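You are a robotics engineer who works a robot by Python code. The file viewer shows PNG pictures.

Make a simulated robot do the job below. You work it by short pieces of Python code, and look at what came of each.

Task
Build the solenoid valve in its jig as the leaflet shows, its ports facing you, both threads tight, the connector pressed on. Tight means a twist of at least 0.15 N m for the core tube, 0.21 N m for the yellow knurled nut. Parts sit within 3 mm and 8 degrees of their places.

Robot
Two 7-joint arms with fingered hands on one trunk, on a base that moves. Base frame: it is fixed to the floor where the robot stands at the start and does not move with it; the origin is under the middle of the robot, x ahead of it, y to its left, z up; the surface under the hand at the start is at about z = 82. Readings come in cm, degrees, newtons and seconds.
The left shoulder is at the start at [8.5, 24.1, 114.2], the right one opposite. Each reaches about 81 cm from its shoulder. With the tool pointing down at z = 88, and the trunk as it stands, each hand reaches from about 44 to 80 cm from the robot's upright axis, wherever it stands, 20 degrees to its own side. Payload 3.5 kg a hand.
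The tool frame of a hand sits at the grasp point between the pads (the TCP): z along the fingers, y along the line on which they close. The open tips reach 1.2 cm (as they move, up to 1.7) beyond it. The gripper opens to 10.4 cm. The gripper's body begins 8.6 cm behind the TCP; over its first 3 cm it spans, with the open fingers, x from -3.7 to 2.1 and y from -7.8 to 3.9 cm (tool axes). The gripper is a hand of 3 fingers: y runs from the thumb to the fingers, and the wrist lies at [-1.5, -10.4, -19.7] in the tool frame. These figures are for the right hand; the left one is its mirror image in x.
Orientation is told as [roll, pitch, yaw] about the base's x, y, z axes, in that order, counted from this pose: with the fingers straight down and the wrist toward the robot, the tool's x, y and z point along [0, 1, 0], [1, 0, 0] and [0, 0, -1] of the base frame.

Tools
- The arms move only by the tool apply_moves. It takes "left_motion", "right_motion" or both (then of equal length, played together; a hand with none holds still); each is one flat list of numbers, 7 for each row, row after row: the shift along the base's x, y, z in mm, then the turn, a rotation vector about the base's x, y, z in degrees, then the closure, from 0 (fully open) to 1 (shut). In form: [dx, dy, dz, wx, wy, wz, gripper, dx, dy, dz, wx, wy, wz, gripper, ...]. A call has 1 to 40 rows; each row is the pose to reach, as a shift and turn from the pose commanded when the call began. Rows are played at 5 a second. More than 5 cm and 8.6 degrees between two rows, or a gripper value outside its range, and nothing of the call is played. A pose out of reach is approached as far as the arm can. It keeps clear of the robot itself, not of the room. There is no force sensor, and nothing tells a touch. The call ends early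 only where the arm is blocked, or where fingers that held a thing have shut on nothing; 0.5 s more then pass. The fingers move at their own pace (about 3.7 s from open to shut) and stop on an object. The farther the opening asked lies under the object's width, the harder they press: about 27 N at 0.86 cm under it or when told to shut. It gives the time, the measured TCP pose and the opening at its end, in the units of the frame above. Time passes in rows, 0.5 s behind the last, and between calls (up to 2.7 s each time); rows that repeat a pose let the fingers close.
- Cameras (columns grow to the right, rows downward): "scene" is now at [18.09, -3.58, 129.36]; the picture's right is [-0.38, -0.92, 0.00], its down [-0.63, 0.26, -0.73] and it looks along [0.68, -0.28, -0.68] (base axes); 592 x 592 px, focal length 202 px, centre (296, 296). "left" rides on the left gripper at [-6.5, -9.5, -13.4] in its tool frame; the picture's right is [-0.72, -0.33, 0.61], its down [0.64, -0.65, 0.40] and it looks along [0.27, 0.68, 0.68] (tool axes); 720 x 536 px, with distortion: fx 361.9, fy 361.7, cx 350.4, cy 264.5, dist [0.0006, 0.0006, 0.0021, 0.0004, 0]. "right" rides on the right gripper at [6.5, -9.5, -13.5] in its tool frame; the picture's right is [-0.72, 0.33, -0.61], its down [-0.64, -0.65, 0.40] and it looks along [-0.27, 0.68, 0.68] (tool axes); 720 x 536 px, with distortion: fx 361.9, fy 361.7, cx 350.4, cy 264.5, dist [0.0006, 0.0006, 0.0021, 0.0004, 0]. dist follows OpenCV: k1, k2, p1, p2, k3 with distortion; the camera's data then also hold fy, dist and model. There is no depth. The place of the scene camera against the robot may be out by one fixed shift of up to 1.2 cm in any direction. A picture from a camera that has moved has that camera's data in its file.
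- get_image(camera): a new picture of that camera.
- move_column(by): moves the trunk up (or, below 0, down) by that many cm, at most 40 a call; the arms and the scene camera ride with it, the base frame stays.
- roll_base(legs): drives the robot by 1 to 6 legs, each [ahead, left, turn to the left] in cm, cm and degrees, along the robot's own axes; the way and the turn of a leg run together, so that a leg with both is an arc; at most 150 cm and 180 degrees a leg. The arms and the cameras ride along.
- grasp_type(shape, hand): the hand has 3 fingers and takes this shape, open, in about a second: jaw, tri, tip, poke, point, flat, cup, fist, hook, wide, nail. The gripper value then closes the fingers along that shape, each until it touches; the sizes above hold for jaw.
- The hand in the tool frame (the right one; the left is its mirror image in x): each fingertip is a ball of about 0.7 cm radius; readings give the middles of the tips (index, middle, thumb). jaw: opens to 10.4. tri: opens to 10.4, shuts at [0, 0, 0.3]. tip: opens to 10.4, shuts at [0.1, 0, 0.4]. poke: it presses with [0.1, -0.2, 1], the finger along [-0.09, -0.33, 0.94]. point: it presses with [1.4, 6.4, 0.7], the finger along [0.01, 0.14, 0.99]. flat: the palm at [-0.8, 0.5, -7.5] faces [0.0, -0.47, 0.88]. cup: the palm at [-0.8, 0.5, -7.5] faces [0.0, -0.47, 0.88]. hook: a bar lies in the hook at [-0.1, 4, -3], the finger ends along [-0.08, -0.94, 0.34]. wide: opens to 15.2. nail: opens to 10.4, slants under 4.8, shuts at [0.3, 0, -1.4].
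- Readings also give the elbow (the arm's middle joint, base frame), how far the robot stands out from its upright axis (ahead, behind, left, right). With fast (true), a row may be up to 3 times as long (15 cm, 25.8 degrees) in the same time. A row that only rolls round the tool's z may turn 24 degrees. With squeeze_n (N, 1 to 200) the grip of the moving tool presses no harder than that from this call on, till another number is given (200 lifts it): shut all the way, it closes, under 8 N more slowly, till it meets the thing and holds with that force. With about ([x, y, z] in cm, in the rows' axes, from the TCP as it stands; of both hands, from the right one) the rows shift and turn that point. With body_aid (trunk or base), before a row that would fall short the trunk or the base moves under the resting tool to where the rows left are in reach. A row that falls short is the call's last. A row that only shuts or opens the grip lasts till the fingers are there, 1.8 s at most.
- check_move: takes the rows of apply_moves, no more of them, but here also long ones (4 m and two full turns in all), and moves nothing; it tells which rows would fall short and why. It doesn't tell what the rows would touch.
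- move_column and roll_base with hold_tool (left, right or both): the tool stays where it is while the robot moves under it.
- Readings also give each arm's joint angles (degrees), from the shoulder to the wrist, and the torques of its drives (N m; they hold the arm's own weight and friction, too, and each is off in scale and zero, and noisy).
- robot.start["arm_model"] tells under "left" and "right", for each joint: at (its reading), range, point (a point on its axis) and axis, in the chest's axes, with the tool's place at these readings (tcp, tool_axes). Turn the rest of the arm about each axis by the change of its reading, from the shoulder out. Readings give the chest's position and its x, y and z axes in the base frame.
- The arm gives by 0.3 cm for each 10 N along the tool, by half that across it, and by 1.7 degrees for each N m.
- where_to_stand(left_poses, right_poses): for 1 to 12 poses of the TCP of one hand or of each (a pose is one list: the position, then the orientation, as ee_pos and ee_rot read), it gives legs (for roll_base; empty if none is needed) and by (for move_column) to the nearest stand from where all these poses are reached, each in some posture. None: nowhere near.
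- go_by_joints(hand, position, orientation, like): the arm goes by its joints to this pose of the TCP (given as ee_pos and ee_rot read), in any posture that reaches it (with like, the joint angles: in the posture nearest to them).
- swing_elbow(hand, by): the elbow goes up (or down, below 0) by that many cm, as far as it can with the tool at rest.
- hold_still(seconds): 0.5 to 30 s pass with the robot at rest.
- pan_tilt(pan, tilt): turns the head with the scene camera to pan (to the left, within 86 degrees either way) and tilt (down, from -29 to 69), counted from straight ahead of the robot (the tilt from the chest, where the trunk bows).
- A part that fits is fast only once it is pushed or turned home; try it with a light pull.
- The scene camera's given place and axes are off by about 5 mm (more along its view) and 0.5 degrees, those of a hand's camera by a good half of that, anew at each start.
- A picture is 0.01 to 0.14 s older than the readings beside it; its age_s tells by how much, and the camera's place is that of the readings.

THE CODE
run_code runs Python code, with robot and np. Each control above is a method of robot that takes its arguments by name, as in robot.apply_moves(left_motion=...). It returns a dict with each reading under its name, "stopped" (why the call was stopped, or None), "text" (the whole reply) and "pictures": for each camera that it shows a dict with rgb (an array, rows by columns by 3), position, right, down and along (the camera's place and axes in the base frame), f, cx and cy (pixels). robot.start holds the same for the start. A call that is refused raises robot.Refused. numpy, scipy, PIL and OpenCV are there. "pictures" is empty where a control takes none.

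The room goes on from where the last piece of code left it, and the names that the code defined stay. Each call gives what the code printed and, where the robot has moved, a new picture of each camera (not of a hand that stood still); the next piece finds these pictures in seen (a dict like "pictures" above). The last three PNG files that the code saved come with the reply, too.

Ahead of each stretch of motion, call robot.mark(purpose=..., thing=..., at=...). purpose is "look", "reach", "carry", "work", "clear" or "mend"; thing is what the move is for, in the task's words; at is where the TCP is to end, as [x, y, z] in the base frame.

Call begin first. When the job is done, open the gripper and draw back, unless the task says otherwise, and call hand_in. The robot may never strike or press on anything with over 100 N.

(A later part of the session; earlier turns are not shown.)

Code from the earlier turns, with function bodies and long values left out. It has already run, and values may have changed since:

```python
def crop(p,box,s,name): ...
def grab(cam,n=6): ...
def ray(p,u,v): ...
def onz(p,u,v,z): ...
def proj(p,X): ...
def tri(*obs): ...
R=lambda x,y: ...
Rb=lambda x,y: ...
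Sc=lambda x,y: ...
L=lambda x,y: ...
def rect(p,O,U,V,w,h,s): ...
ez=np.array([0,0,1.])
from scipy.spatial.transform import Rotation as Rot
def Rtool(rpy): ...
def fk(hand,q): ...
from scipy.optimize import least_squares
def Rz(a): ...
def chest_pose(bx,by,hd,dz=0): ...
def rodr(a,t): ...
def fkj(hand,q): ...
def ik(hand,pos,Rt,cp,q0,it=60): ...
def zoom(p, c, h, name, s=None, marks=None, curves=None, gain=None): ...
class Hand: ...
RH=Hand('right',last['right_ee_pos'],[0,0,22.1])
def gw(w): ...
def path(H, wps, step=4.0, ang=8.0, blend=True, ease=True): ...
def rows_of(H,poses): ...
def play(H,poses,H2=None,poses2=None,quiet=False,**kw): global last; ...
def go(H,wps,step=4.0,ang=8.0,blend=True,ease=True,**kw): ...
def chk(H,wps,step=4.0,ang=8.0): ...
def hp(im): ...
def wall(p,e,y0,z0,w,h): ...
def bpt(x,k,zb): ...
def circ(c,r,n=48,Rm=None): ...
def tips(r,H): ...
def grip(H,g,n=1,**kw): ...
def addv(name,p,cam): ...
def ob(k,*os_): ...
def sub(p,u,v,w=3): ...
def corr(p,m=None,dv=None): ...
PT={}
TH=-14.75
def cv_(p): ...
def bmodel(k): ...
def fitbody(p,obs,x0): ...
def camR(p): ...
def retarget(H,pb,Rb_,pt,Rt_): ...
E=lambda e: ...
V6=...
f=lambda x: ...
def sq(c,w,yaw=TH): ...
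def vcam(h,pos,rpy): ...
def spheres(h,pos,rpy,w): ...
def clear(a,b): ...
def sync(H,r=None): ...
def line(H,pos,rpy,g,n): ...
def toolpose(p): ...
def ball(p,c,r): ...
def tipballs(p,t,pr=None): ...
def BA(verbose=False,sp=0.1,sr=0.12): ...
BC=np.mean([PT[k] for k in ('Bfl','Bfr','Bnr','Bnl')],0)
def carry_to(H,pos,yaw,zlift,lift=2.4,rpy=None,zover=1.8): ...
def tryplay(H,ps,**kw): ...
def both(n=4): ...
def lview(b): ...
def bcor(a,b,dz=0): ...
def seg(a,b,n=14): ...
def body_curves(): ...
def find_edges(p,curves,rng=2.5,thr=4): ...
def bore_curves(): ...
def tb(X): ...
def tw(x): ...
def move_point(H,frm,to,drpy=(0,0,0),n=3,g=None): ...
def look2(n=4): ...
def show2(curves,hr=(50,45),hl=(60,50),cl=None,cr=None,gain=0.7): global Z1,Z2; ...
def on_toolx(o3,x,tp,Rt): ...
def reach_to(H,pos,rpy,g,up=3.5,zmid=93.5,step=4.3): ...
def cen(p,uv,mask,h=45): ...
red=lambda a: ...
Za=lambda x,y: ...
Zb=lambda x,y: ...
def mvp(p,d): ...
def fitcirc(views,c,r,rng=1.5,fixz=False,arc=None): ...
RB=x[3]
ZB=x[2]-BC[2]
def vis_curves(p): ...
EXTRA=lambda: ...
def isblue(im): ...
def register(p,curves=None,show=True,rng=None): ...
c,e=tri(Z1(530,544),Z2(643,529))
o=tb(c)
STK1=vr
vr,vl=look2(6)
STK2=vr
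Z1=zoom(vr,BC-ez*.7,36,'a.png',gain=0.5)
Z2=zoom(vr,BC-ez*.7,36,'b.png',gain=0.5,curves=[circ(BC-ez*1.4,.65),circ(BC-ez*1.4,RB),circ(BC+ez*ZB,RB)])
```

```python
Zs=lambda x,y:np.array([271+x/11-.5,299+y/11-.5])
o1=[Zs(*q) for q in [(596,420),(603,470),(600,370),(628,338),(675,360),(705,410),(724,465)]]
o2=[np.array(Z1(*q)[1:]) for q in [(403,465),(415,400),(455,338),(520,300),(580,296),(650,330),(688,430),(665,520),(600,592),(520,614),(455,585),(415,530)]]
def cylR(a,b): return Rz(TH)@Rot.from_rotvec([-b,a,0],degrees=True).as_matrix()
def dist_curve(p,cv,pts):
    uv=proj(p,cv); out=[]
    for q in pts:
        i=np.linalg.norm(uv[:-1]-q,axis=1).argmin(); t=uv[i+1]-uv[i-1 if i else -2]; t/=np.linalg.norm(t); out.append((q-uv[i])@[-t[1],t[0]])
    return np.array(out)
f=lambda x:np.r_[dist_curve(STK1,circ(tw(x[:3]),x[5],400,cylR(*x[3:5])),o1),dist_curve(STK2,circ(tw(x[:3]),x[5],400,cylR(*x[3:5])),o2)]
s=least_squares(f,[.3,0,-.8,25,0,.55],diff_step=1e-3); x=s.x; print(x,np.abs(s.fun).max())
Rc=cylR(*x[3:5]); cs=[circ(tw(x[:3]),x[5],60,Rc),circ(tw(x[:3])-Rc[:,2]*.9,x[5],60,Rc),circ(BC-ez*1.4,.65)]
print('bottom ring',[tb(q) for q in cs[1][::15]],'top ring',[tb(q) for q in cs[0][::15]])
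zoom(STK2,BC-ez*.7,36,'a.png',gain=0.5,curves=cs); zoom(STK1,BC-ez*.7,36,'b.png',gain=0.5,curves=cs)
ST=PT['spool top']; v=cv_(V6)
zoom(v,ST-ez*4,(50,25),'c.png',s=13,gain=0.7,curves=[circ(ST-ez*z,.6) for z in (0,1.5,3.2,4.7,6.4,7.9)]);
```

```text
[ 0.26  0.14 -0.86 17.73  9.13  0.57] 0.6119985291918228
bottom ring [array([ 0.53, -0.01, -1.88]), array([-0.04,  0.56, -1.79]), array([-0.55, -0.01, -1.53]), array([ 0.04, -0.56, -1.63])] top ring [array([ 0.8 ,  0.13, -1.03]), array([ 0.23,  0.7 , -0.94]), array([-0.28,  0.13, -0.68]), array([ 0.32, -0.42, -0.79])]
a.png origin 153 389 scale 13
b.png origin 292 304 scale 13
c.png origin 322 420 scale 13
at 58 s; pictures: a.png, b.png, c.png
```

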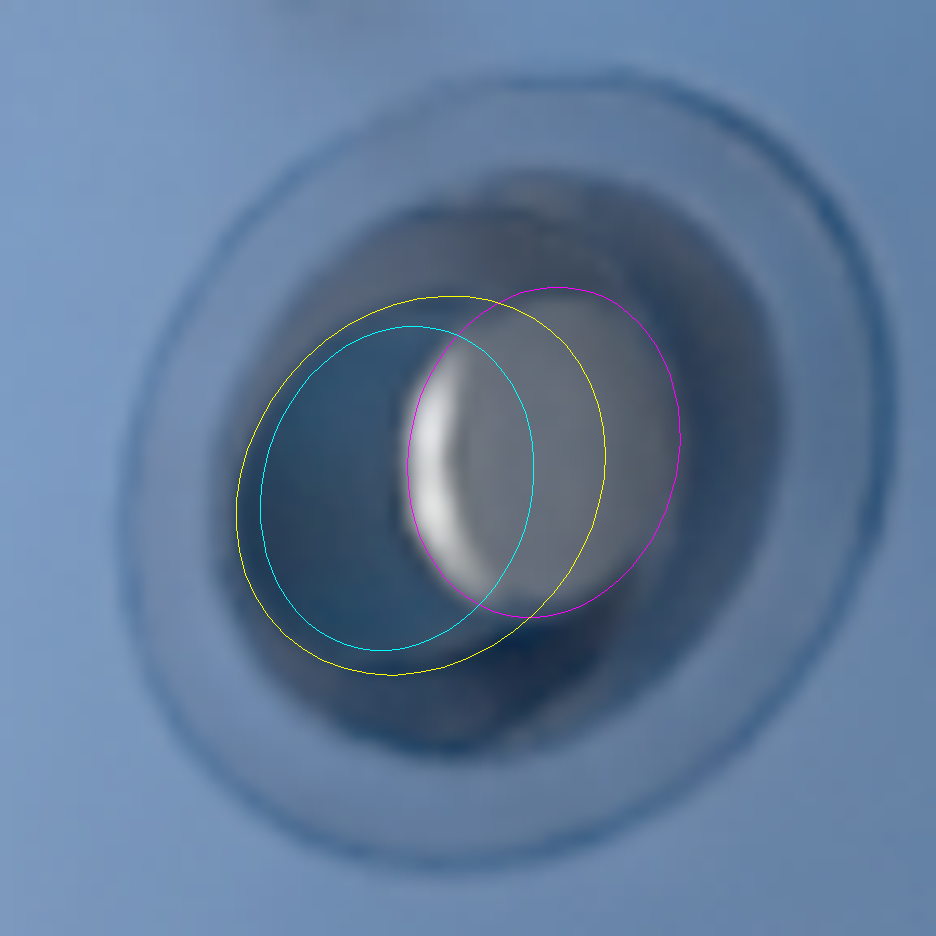

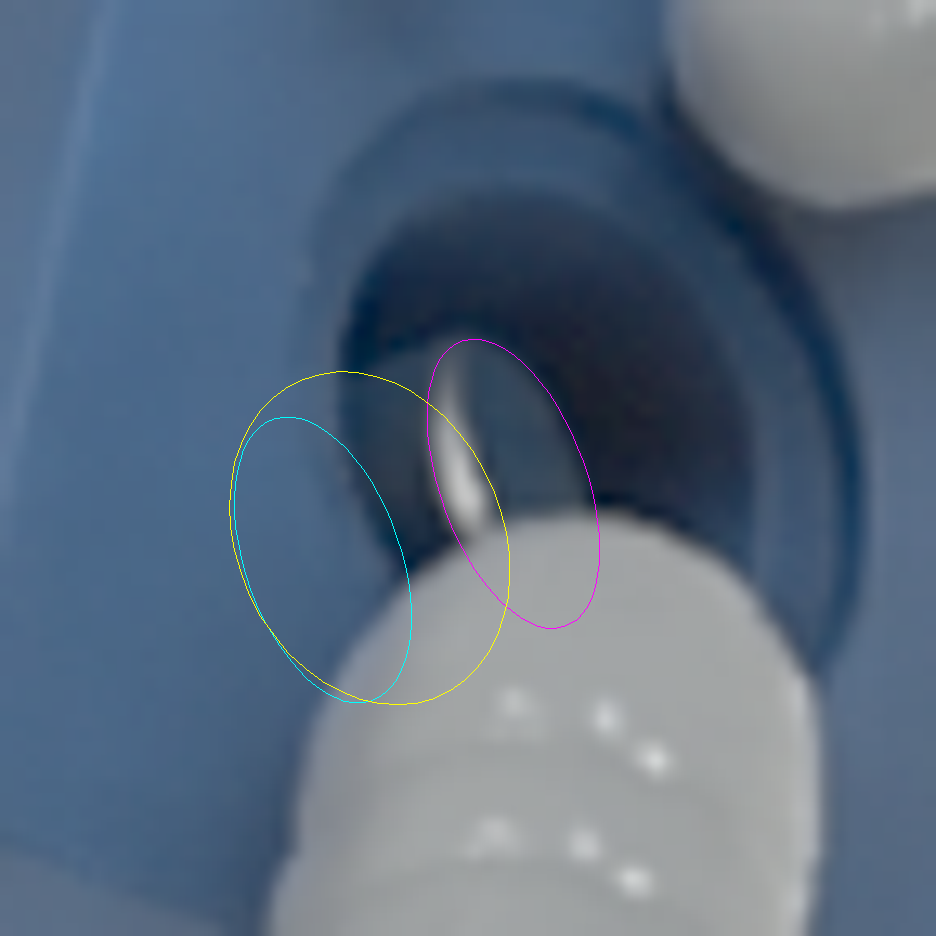

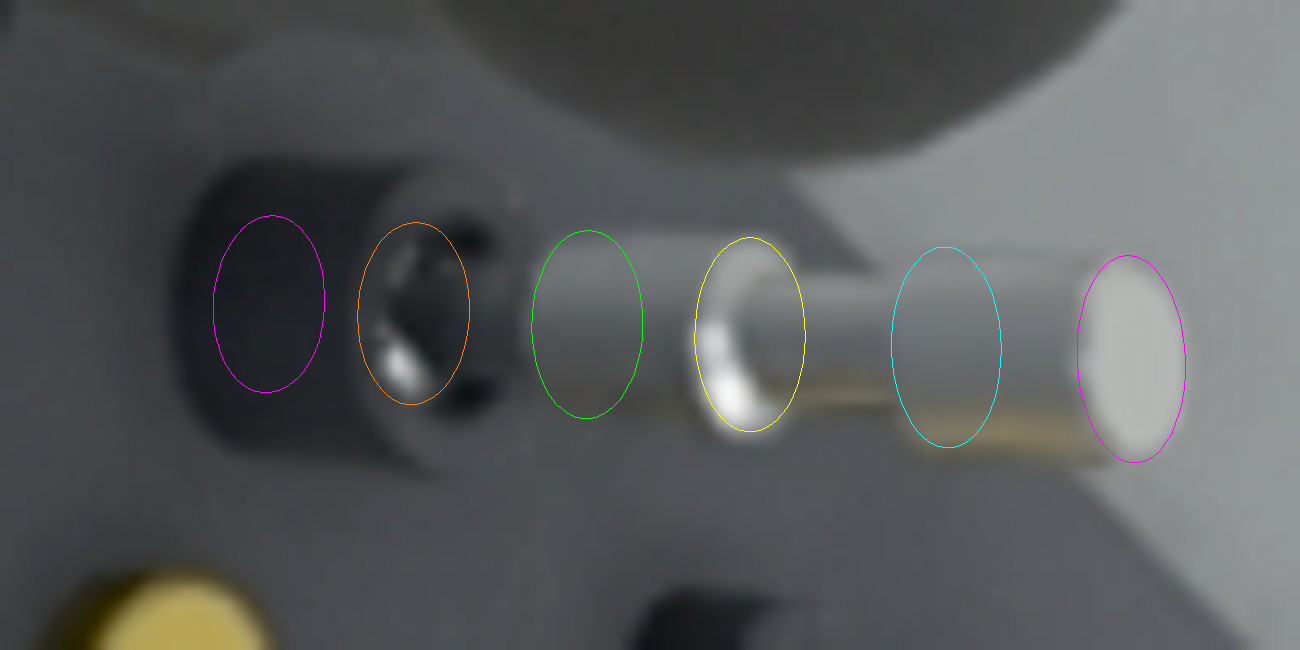

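```python
last=robot.grasp_type(shape='poke',hand='right'); RH.g=0; print(last['right_fingertips'],last['right_gripper_width'])
tip=np.array(last['right_fingertips'][0])
rp=[5.2,-19.3,60]; print(Rtool(rp)@np.array([-0.09,-0.33,0.94]))
u=np.array([0.89,0.46,0])
tgt=tw(u*0.15+[0,0,1.4])-Rtool(rp)@tip-np.array([0.05,0,0.1])
tryplay(RH,path(RH,[(tgt+[0.3,0.2,2],rp,None),(tgt,rp,None)],step=2.5))
vr,vl=look2(); tp,Rt=toolpose(vr); c=tp+Rt@np.array(last['right_fingertips'][0]); print(tb(c))
Z1=zoom(vr,c,(55,50),'a.png',s=10,gain=0.7,curves=[ball(vr,c,.65),circ(BC+ez*ZB,RB)])
Z2=zoom(vl,c,(60,60),'b.png',s=9,gain=0.7,curves=[ball(vl,c,.65),circ(BC+ez*ZB,RB)])
```

```text
[[0.06, 0.69, 0.53], [-0.84, -0.32, -4.52], [1.11, 0.05, -3.69]] 0.0
[ 0. -0. -1.]
right t 61.0 cmd [ 60.72   2.47  97.03   5.2  -19.3   60.     0.  ] 
   meas [60.71, 2.47, 97.22] [5.3, -19.3, 60.1] w 0.0 
   tips [[0.21, -0.03, 0.21], [-0.89, -0.46, -4.68], [0.6, -0.26, -4.15]] 
   q [30.6, 44.3, -71.2, 103.3, 8.8, -22.7, 46.8] tq [8.78, 2.57, 4.05, 2.38, -0.11, 0.58, 0.0] elbow [48.93, -38.54, 121.6]
reg right 81 [-0.03 -0.03 -0.02 -0.04  0.01  0.05] med px 0.11
reg left 77 [ 0.02  0.01  0.05 -0.    0.01  0.01] med px 0.11
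[-0.28 -0.69  1.53]
a.png origin 274 289 scale 10
b.png origin 478 176 scale 9
at 61 s; pictures: scene, right, a.png, b.png
```

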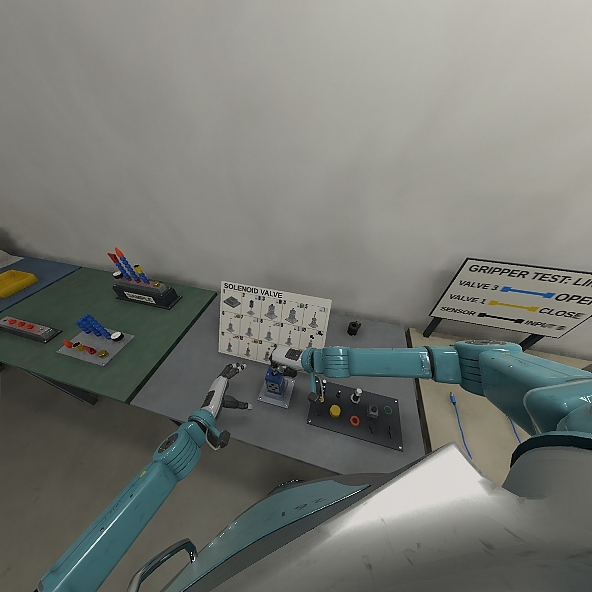

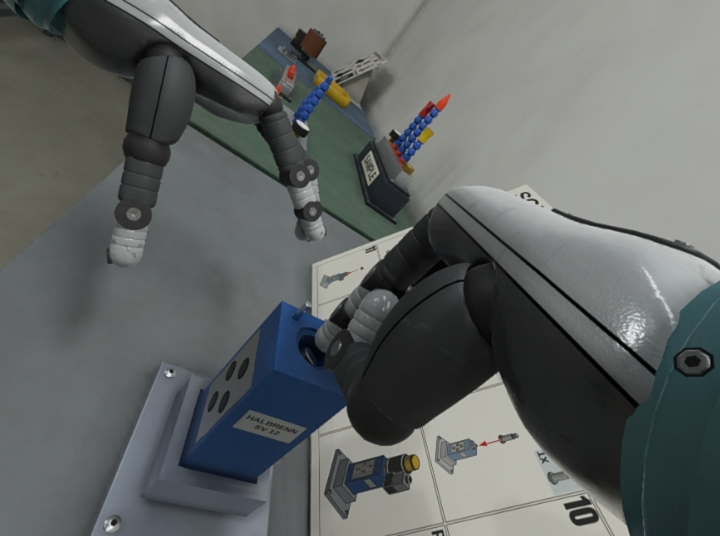

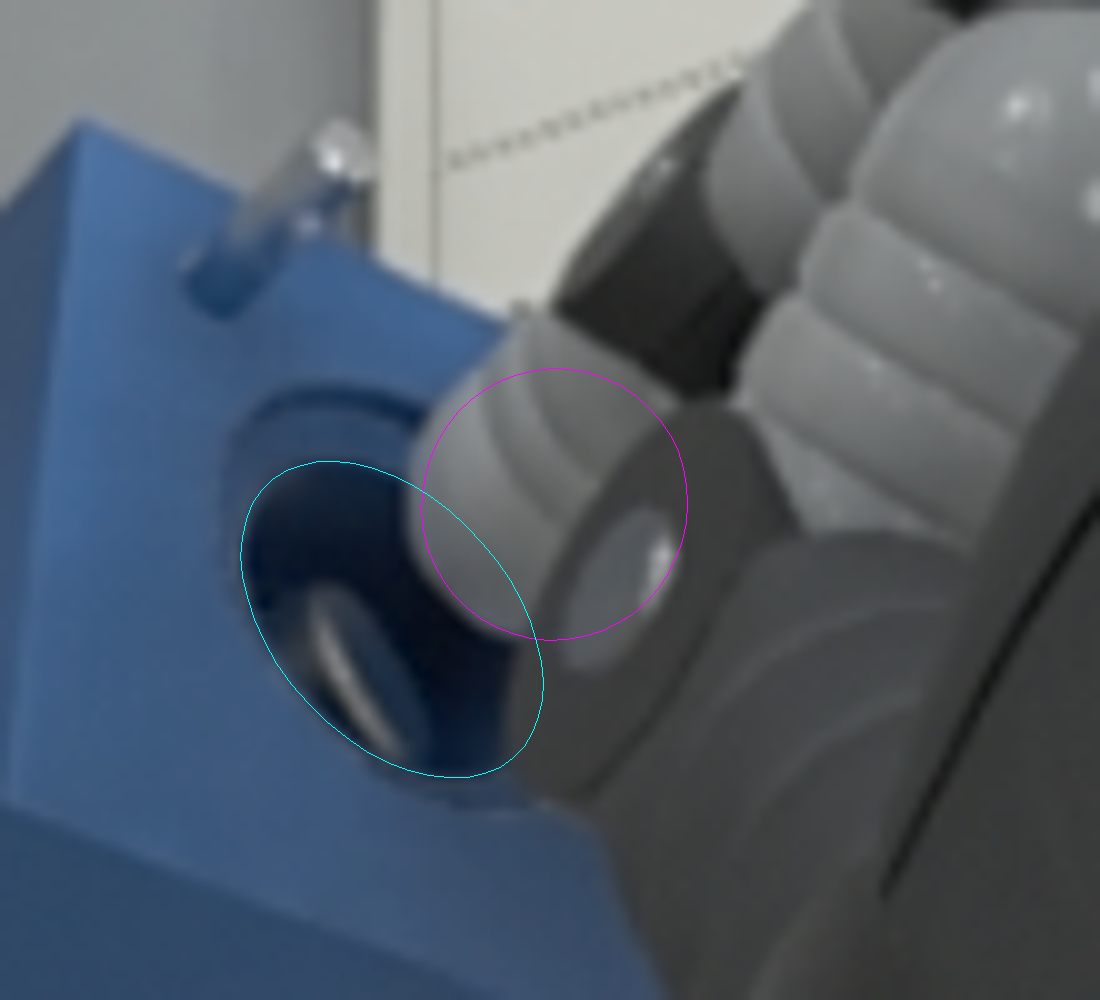

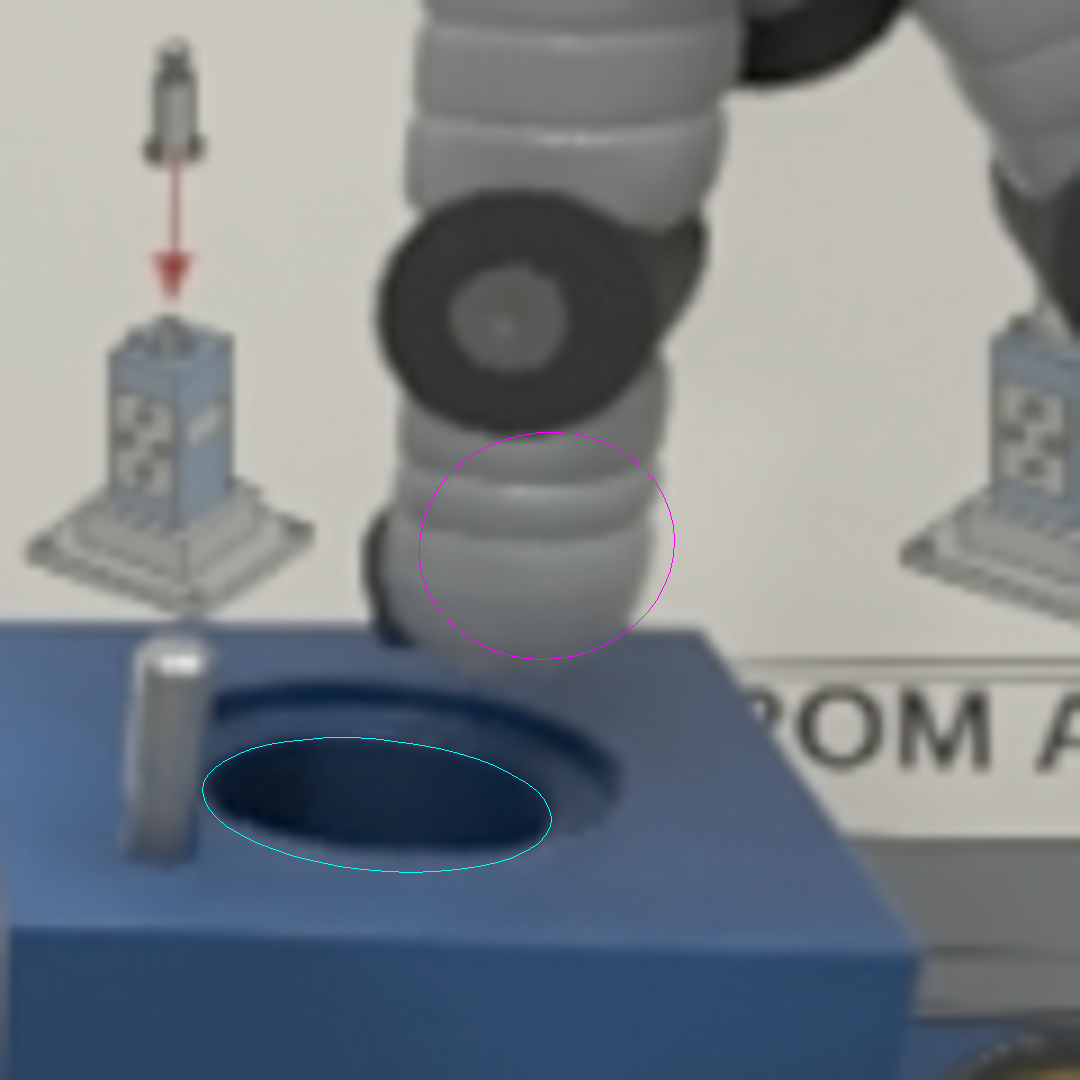

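```python
c,e=tri(Z1(538,505),Z2(517,560)); print(tb(c),e)
off=RH.p-c; q0_=np.r_[RH.p,RH.rpy(),RH.g]
def poses_pts(H,off,pts_,g=None):
    e=H.rpy(); e[2]=H.yaw
    return [np.r_[tw(p)+off,e,H.g if g is None else g] for p in pts_]
play(RH,poses_pts(RH,off,[(0.0,-0.15,1.25),(0.13,0.05,0.9),(0.13,0.05,0.45),(0.13,0.05,0.1),(0.1,0.04,-0.08),(0.03,0.01,-0.2),(-0.05,-0.03,-0.33),(-0.12,-0.06,-0.45)]))
vr,vl=look2(); tp,Rt=toolpose(vr); c=tp+Rt@np.array(last['right_fingertips'][0]); print(tb(c))
c=tw((-0.12,-0.06,-0.45))
Z2=zoom(vl,c+ez,(60,60),'b.png',s=9,gain=0.7,curves=[ball(vl,c,.65),circ(BC+ez*ZB,RB)])
```

```text
[-0.27 -0.58  1.41] [0.03, 0.03]
right t 63.0 cmd [ 60.99   2.93  95.17   5.2  -19.3   60.     0.  ] 
   meas [61.07, 3.04, 95.18] [5.3, -19.2, 60.1] w 0.0 
   tips [[0.21, -0.03, 0.21], [-0.89, -0.46, -4.68], [0.6, -0.26, -4.15]] 
   q [29.6, 41.5, -71.1, 98.1, 7.8, -19.9, 46.1] tq [7.99, 1.98, 4.57, 2.82, -0.26, 0.71, 0.04] elbow [48.68, -37.95, 120.44]
reg right 58 [ 0.13 -0.01  0.05 -0.01 -0.04  0.01] med px 0.18
reg left 65 [ 0.02  0.01  0.04 -0.01  0.01  0.01] med px 0.19
[-0.06 -0.12 -0.53]
b.png origin 462 192 scale 9
at 63 s; pictures: scene, right, b.png
```

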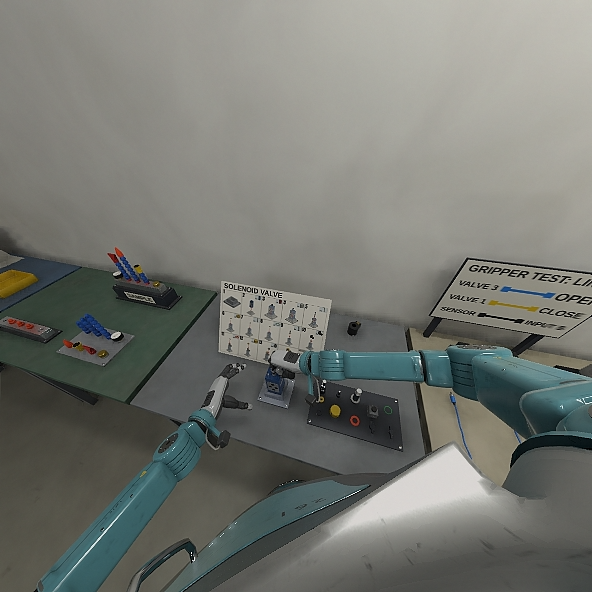

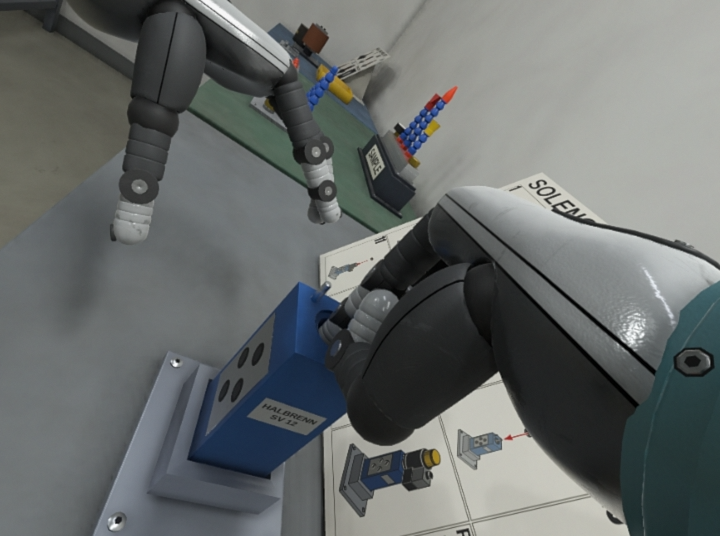

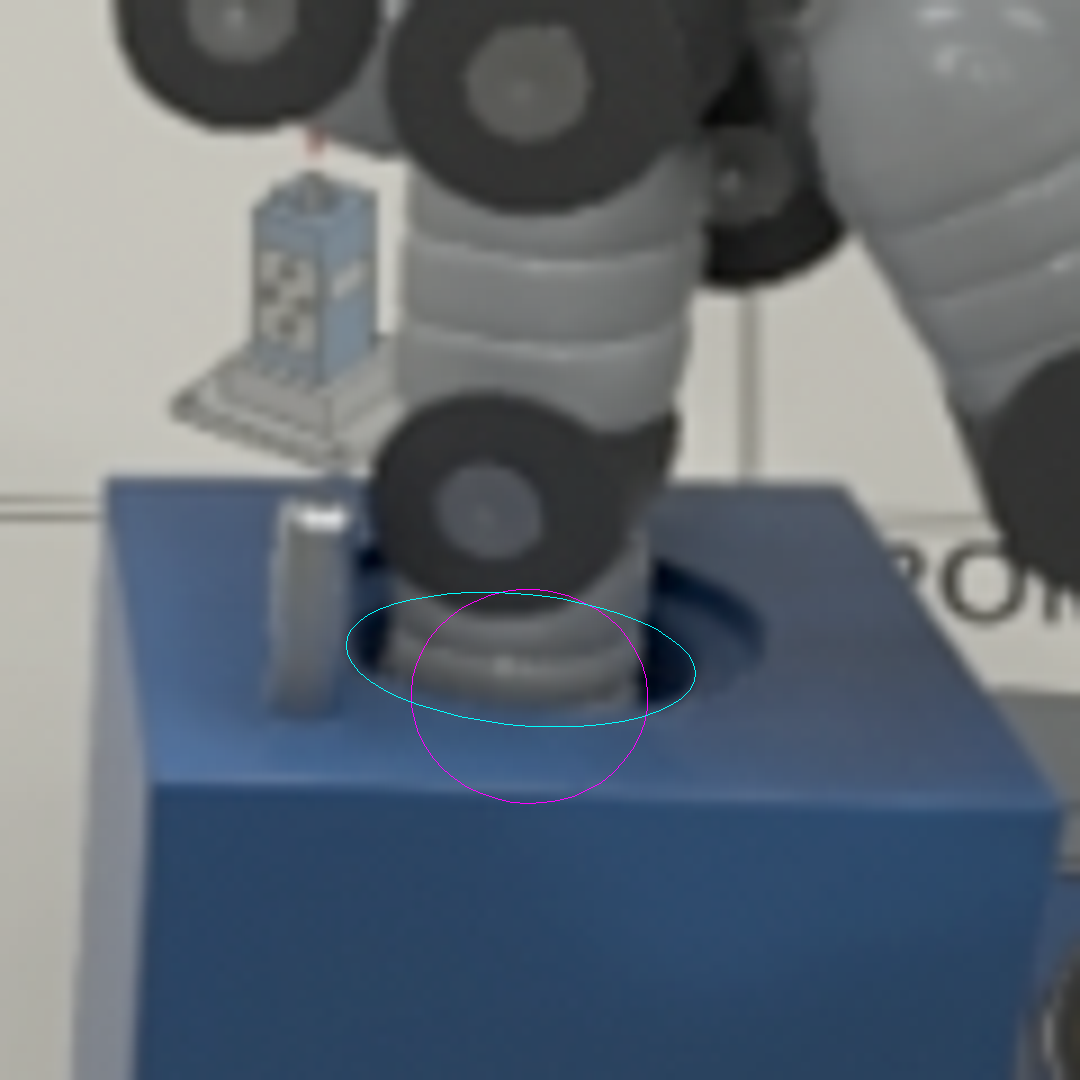

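```python
tryplay(RH,path(RH,[(RH.p+ez*2.2,None,None),((61.5,2.5,100.5),(0,0,60),None)],step=2.2))
vr,vl=look2()
Z1=zoom(vr,BC-ez*.7,36,'a.png',gain=0.5)
```

```text
right t 64.4 cmd [ 61.5   2.5 100.5   0.    0.   60.    0. ] 
   meas [61.53, 2.52, 100.48] [0.1, -0.3, 60.1] w 0.0 
   tips [[0.21, -0.03, 0.21], [-0.89, -0.46, -4.68], [0.6, -0.26, -4.15]] 
   q [52.3, 40.3, -83.1, 107.0, 33.5, -49.8, 39.5] tq [10.68, 1.76, 5.16, 2.05, -0.23, 0.41, 0.01] elbow [55.14, -34.41, 126.21]
reg right 112 [ 0.04 -0.07 -0.   -0.05 -0.02  0.01] med px 0.1
reg left 85 [ 0.02  0.    0.04 -0.01  0.02  0.02] med px 0.1
a.png origin 234 319 scale 13
at 64 s; pictures: scene, right, a.png
```

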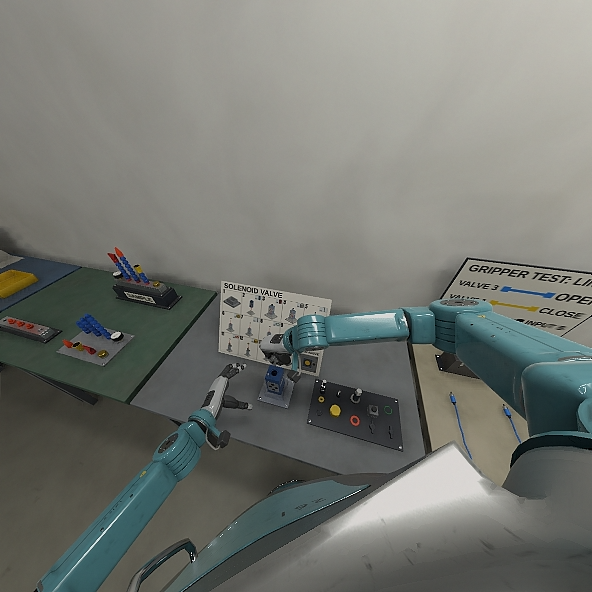

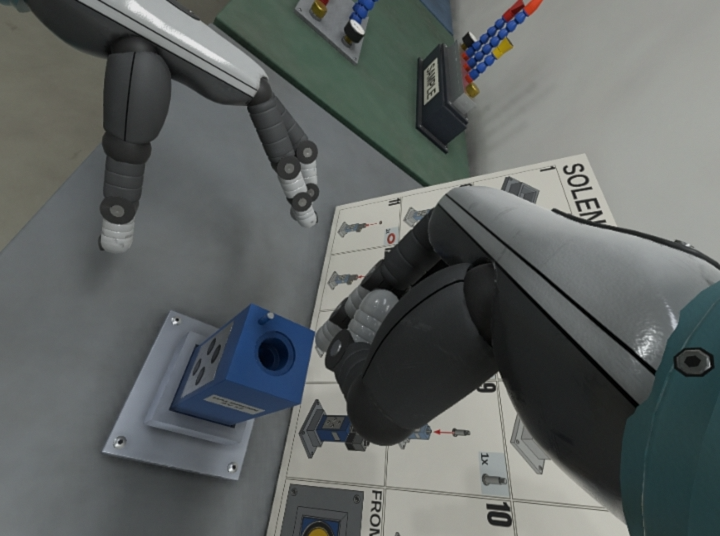

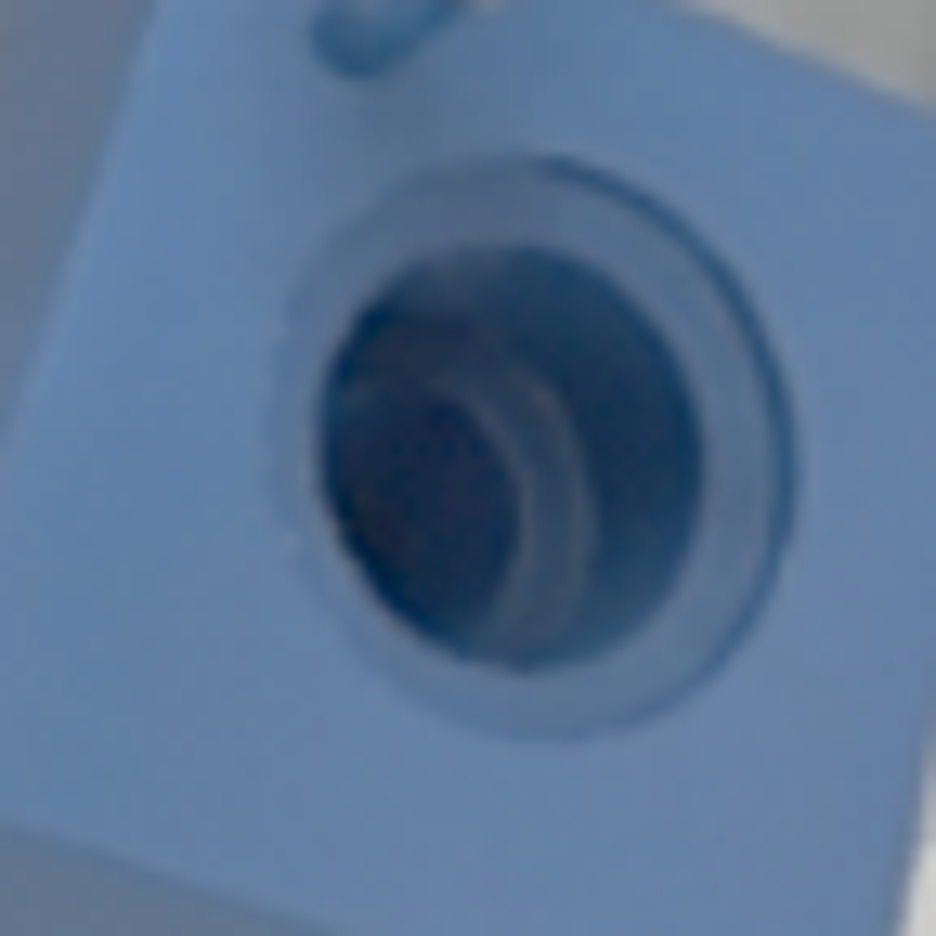

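```python
ST=PT['spool top']; print(ST)
robot.mark(purpose='reach',thing='spool',at=[float(ST[0]),float(ST[1]),float(ST[2]-2)])
last=robot.grasp_type(shape='nail',hand='right'); RH.g=0
rp=[0,-3,60]; tgt=ST+ez*0.3-Rtool(rp)@np.array([0.27,-0.08,0])
ps=path(RH,[((61,-7,99),rp,None),(tgt+ez*3,rp,None),(tgt,rp,None)],step=2.2)
for q in ps: q[6]=0.77
tryplay(RH,ps,squeeze_n=200)
V17=grab('right',4); addv('V17',V17,'right'); v=cv_(V17); tp,Rt=toolpose(v); print(tp,Rt.T@(ST-tp))
Z1=zoom(v,(270,340),(110,70),'a.png',s=6,gain=0.7,curves=[circ(ST,.6),circ(ST-ez*3.2,.6),circ(PT['brass'],.88),circ(PT['pin top'],.25)])
```

```text
[ 60.4  -13.01  90.63]
right t 68.0 cmd [ 60.67 -13.08  90.93   0.    -3.    60.     0.77] 
   meas [60.6, -13.07, 91.12] [0.2, -3.2, 60.1] w 2.42 
   tips [[0.29, 1.91, -1.38], [-0.89, -0.46, -4.68], [0.14, -1.96, -1.53]] 
   q [33.0, 59.7, -81.5, 102.7, 20.1, -20.6, 38.8] tq [6.53, 4.79, 4.2, 1.66, -0.21, 0.63, 0.05] elbow [48.72, -45.2, 127.05]
[ 60.6  -13.04  91.02] [ 0.18 -0.1   0.39]
a.png origin 160 270 scale 6
at 68 s; pictures: scene, right, a.png
```

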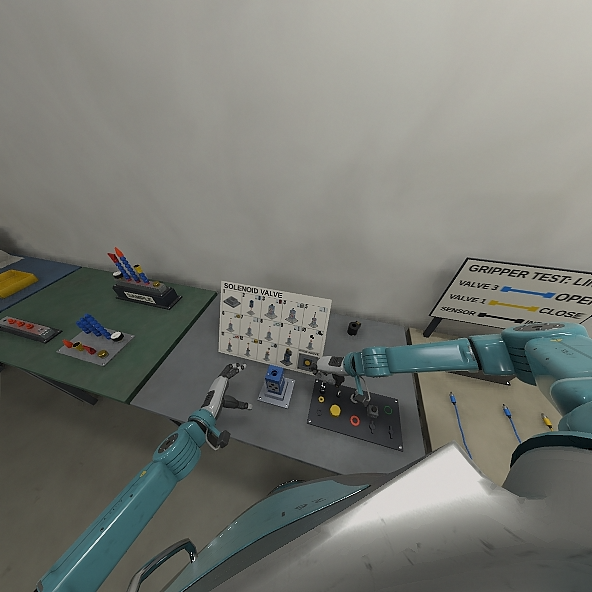

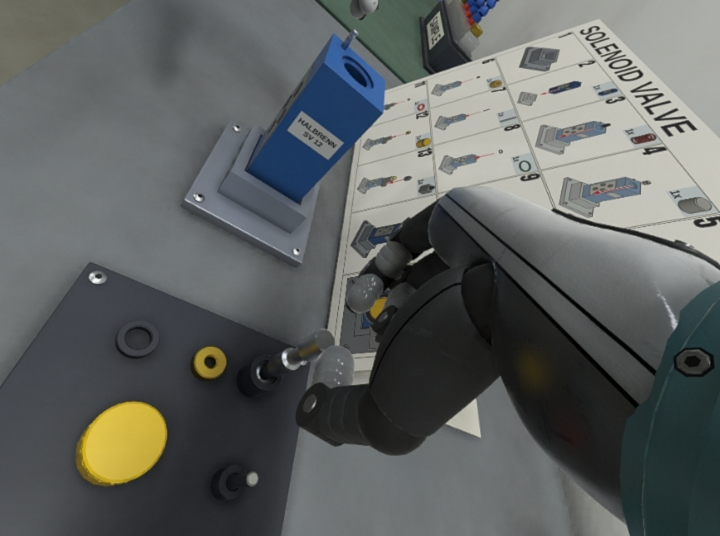

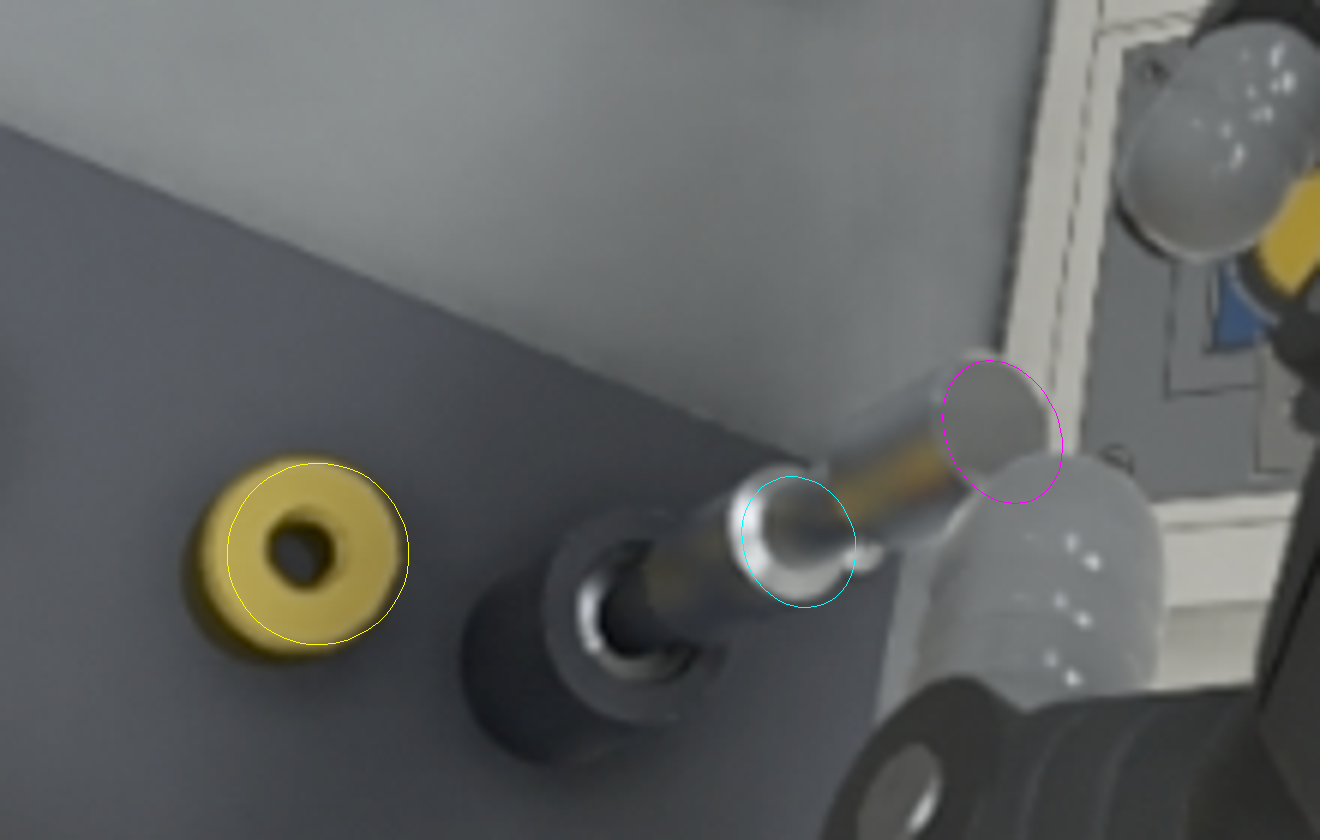

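```python
ob('spool top',Z1(997,423)); ob('brass',Z1(301,552))
for k,uv in {'pin top':(252,479),'screw near left':(97.5,277),'jig nr screw':(198.3,198),'jig fr screw':(296,251.3),'jig nl screw':(236.5,127.8),'Bpin':(355,32.5)}.items(): ob(k,(V17,*uv))
BA(); BC_old=BC.copy(); print('BC now',np.mean([PT[k] for k in ('Bfl','Bfr','Bnr','Bnl')],0),BC)
ST=PT['spool top']; v=cv_(V17); tp,Rt=toolpose(v); print(tp,Rt.T@(ST-tp),PT['brass'],PT['pin top'])
want=np.array([0.27,-0.1,-2.1])
# split the difference between the commanded and the seen pose (the arm settles within about 1 mm)
newp=ST-Rtool(rp)@want-0.6*(tp-RH.p)
ps=line(RH,newp,rp,None,3); ps+= [np.r_[ps[-1][:6],1.0]]*3
play(RH,ps,squeeze_n=7)
V18=grab('right',4); V18['cam']='right'; v=cv_(V18); tp,Rt=toolpose(v); c=tp+Rt@want
Z1=zoom(v,(320,340),(80,60),'a.png',s=8,gain=0.6,curves=[circ(c,.6),circ(c-ez*3.2,.6),circ(c-ez*6.4,.6)])
```

```text
left [-0.27  0.33  0.26 -0.14  0.17 -0.05] +- [0.11 0.11 0.1  0.13 0.13 0.12]
right [ 0.34 -0.12 -0.32  0.48 -0.22  0.13] +- [0.04 0.05 0.07 0.09 0.09 0.08]
scene [-0.36 -0.08  0.79  0.29 -0.04 -0.09] +- [0.19 0.22 0.14 0.22 0.2  0.13]
  resid jig nl screw V5 [1.55 0.83]
tip res [[-0.0, -1.0], [-0.8, 0.7], [0.2, 0.8], [-0.3, -0.6]]
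BC now [60.95  3.16 95.42] [60.94  3.2  95.47]
[ 60.72 -13.03  90.99] [ 0.3  -0.16  0.32] [ 57.44 -12.26  83.44] [ 58.97 -18.41  86.02]
right t 70.8 cmd [ 60.7  -12.98  88.53   0.    -3.    60.     1.  ] 
   meas [60.57, -13.04, 88.68] [0.2, -3.2, 60.1] w 0.7 
   tips [[0.41, 0.84, -1.36], [-0.88, -0.25, -5.47], [0.24, -1.29, -1.44]] 
   q [30.5, 56.8, -80.6, 97.7, 18.0, -18.2, 39.0] tq [6.65, 5.48, 3.74, 1.62, -0.11, 0.52, 0.01] elbow [48.22, -43.81, 125.46]
a.png origin 240 280 scale 8
at 71 s; pictures: scene, right, a.png
```

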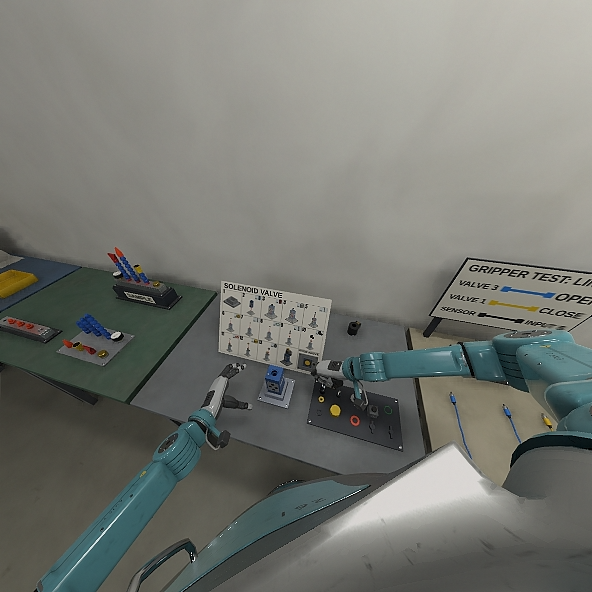

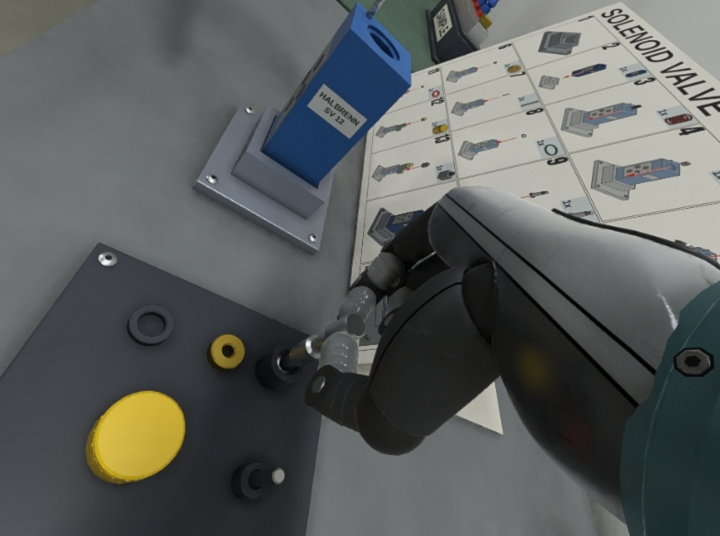

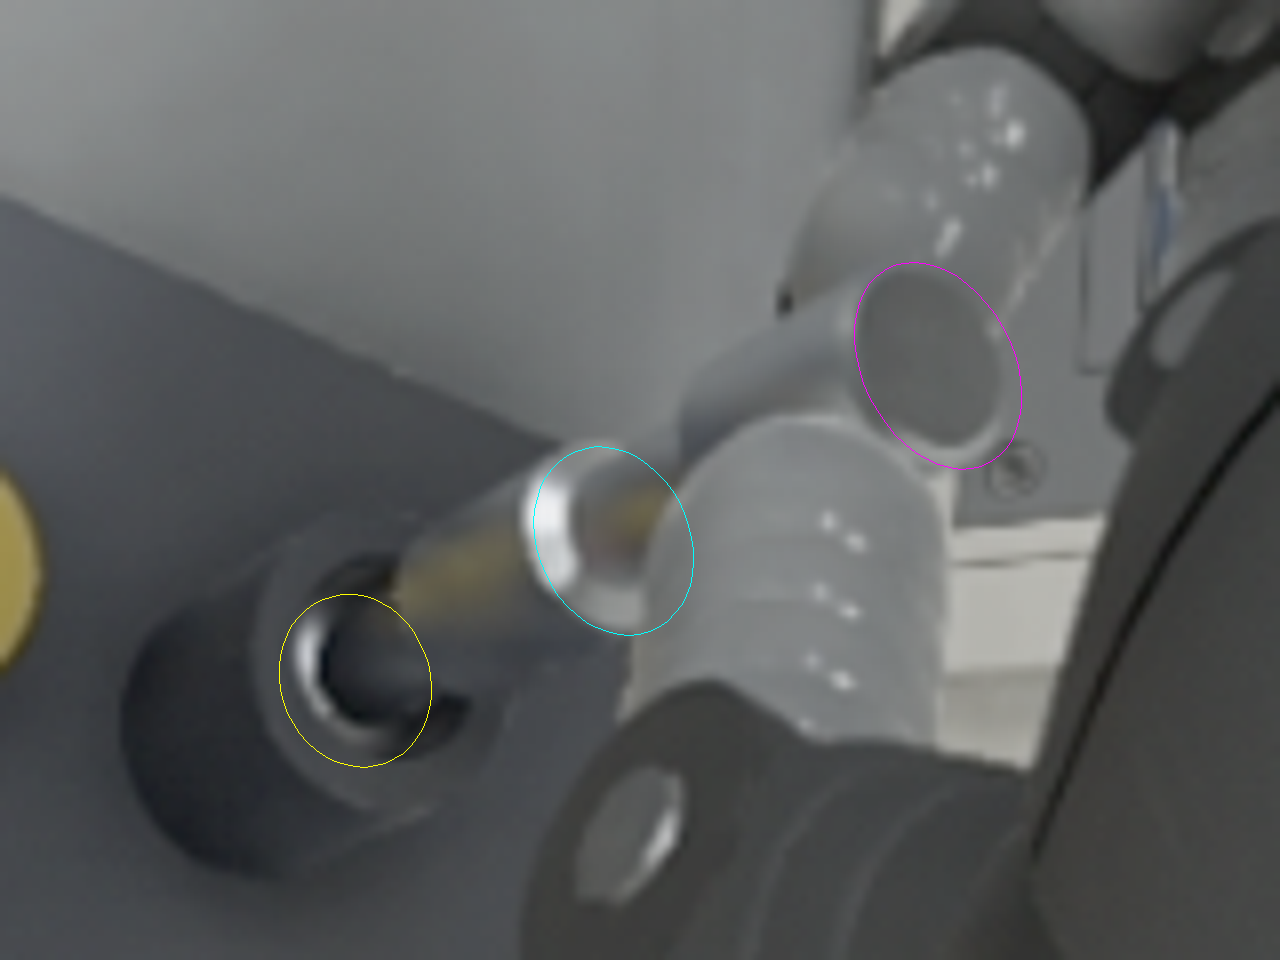

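```python
tgt=np.array([61.2,3.3,BC[2]+0.6+5.8])
robot.mark(purpose='carry',thing='spool',at=[61.2,3.3,95.2])
a=line(RH,RH.p+ez*2.7,None,None,3); H2=Hand('right',a[-1][:3],rp,1.0); H2.yaw=60
ps=a+path(H2,[((60.7,-12,99),rp,None),((61,-5,104.2),rp,None),(tgt+ez*2.2,rp,None),(tgt,rp,None)],step=3.2)
tryplay(RH,ps)
vr,vl=look2(); tp,Rt=toolpose(vr); c=tp+Rt@want; print(tb(c))
cs=[circ(c-ez*z,.6) for z in (0,3.2,6.4,7.9)]
Z1=zoom(vr,c-ez*4,(70,50),'a.png',s=10,gain=0.6,curves=cs); Z2=zoom(vl,c-ez*4,(40,95),'b.png',s=7,gain=0.7,curves=cs)
```

```text
right t 73.8 cmd [ 61.2    3.3  101.87   0.    -3.    60.     1.  ] 
   meas [61.11, 3.41, 101.8] [0.3, -3.1, 59.9] w 0.66 
   tips [[0.33, 0.9, -1.31], [-0.88, -0.22, -5.84], [0.24, -1.29, -1.44]] 
   q [51.2, 40.8, -81.6, 109.3, 30.5, -49.5, 41.4] tq [10.08, 1.42, 5.38, 1.99, -0.41, 0.66, 0.08] elbow [54.75, -34.98, 126.05]
reg right 97 [-0.1  -0.03 -0.02 -0.    0.06 -0.01] med px 0.11
reg left 82 [ 0.02 -0.01  0.05 -0.02  0.03  0.01] med px 0.18
[-0.08  0.01  8.39]
a.png origin 238 302 scale 10
b.png origin 488 85 scale 7
at 74 s; pictures: scene, right, a.png, b.png
```

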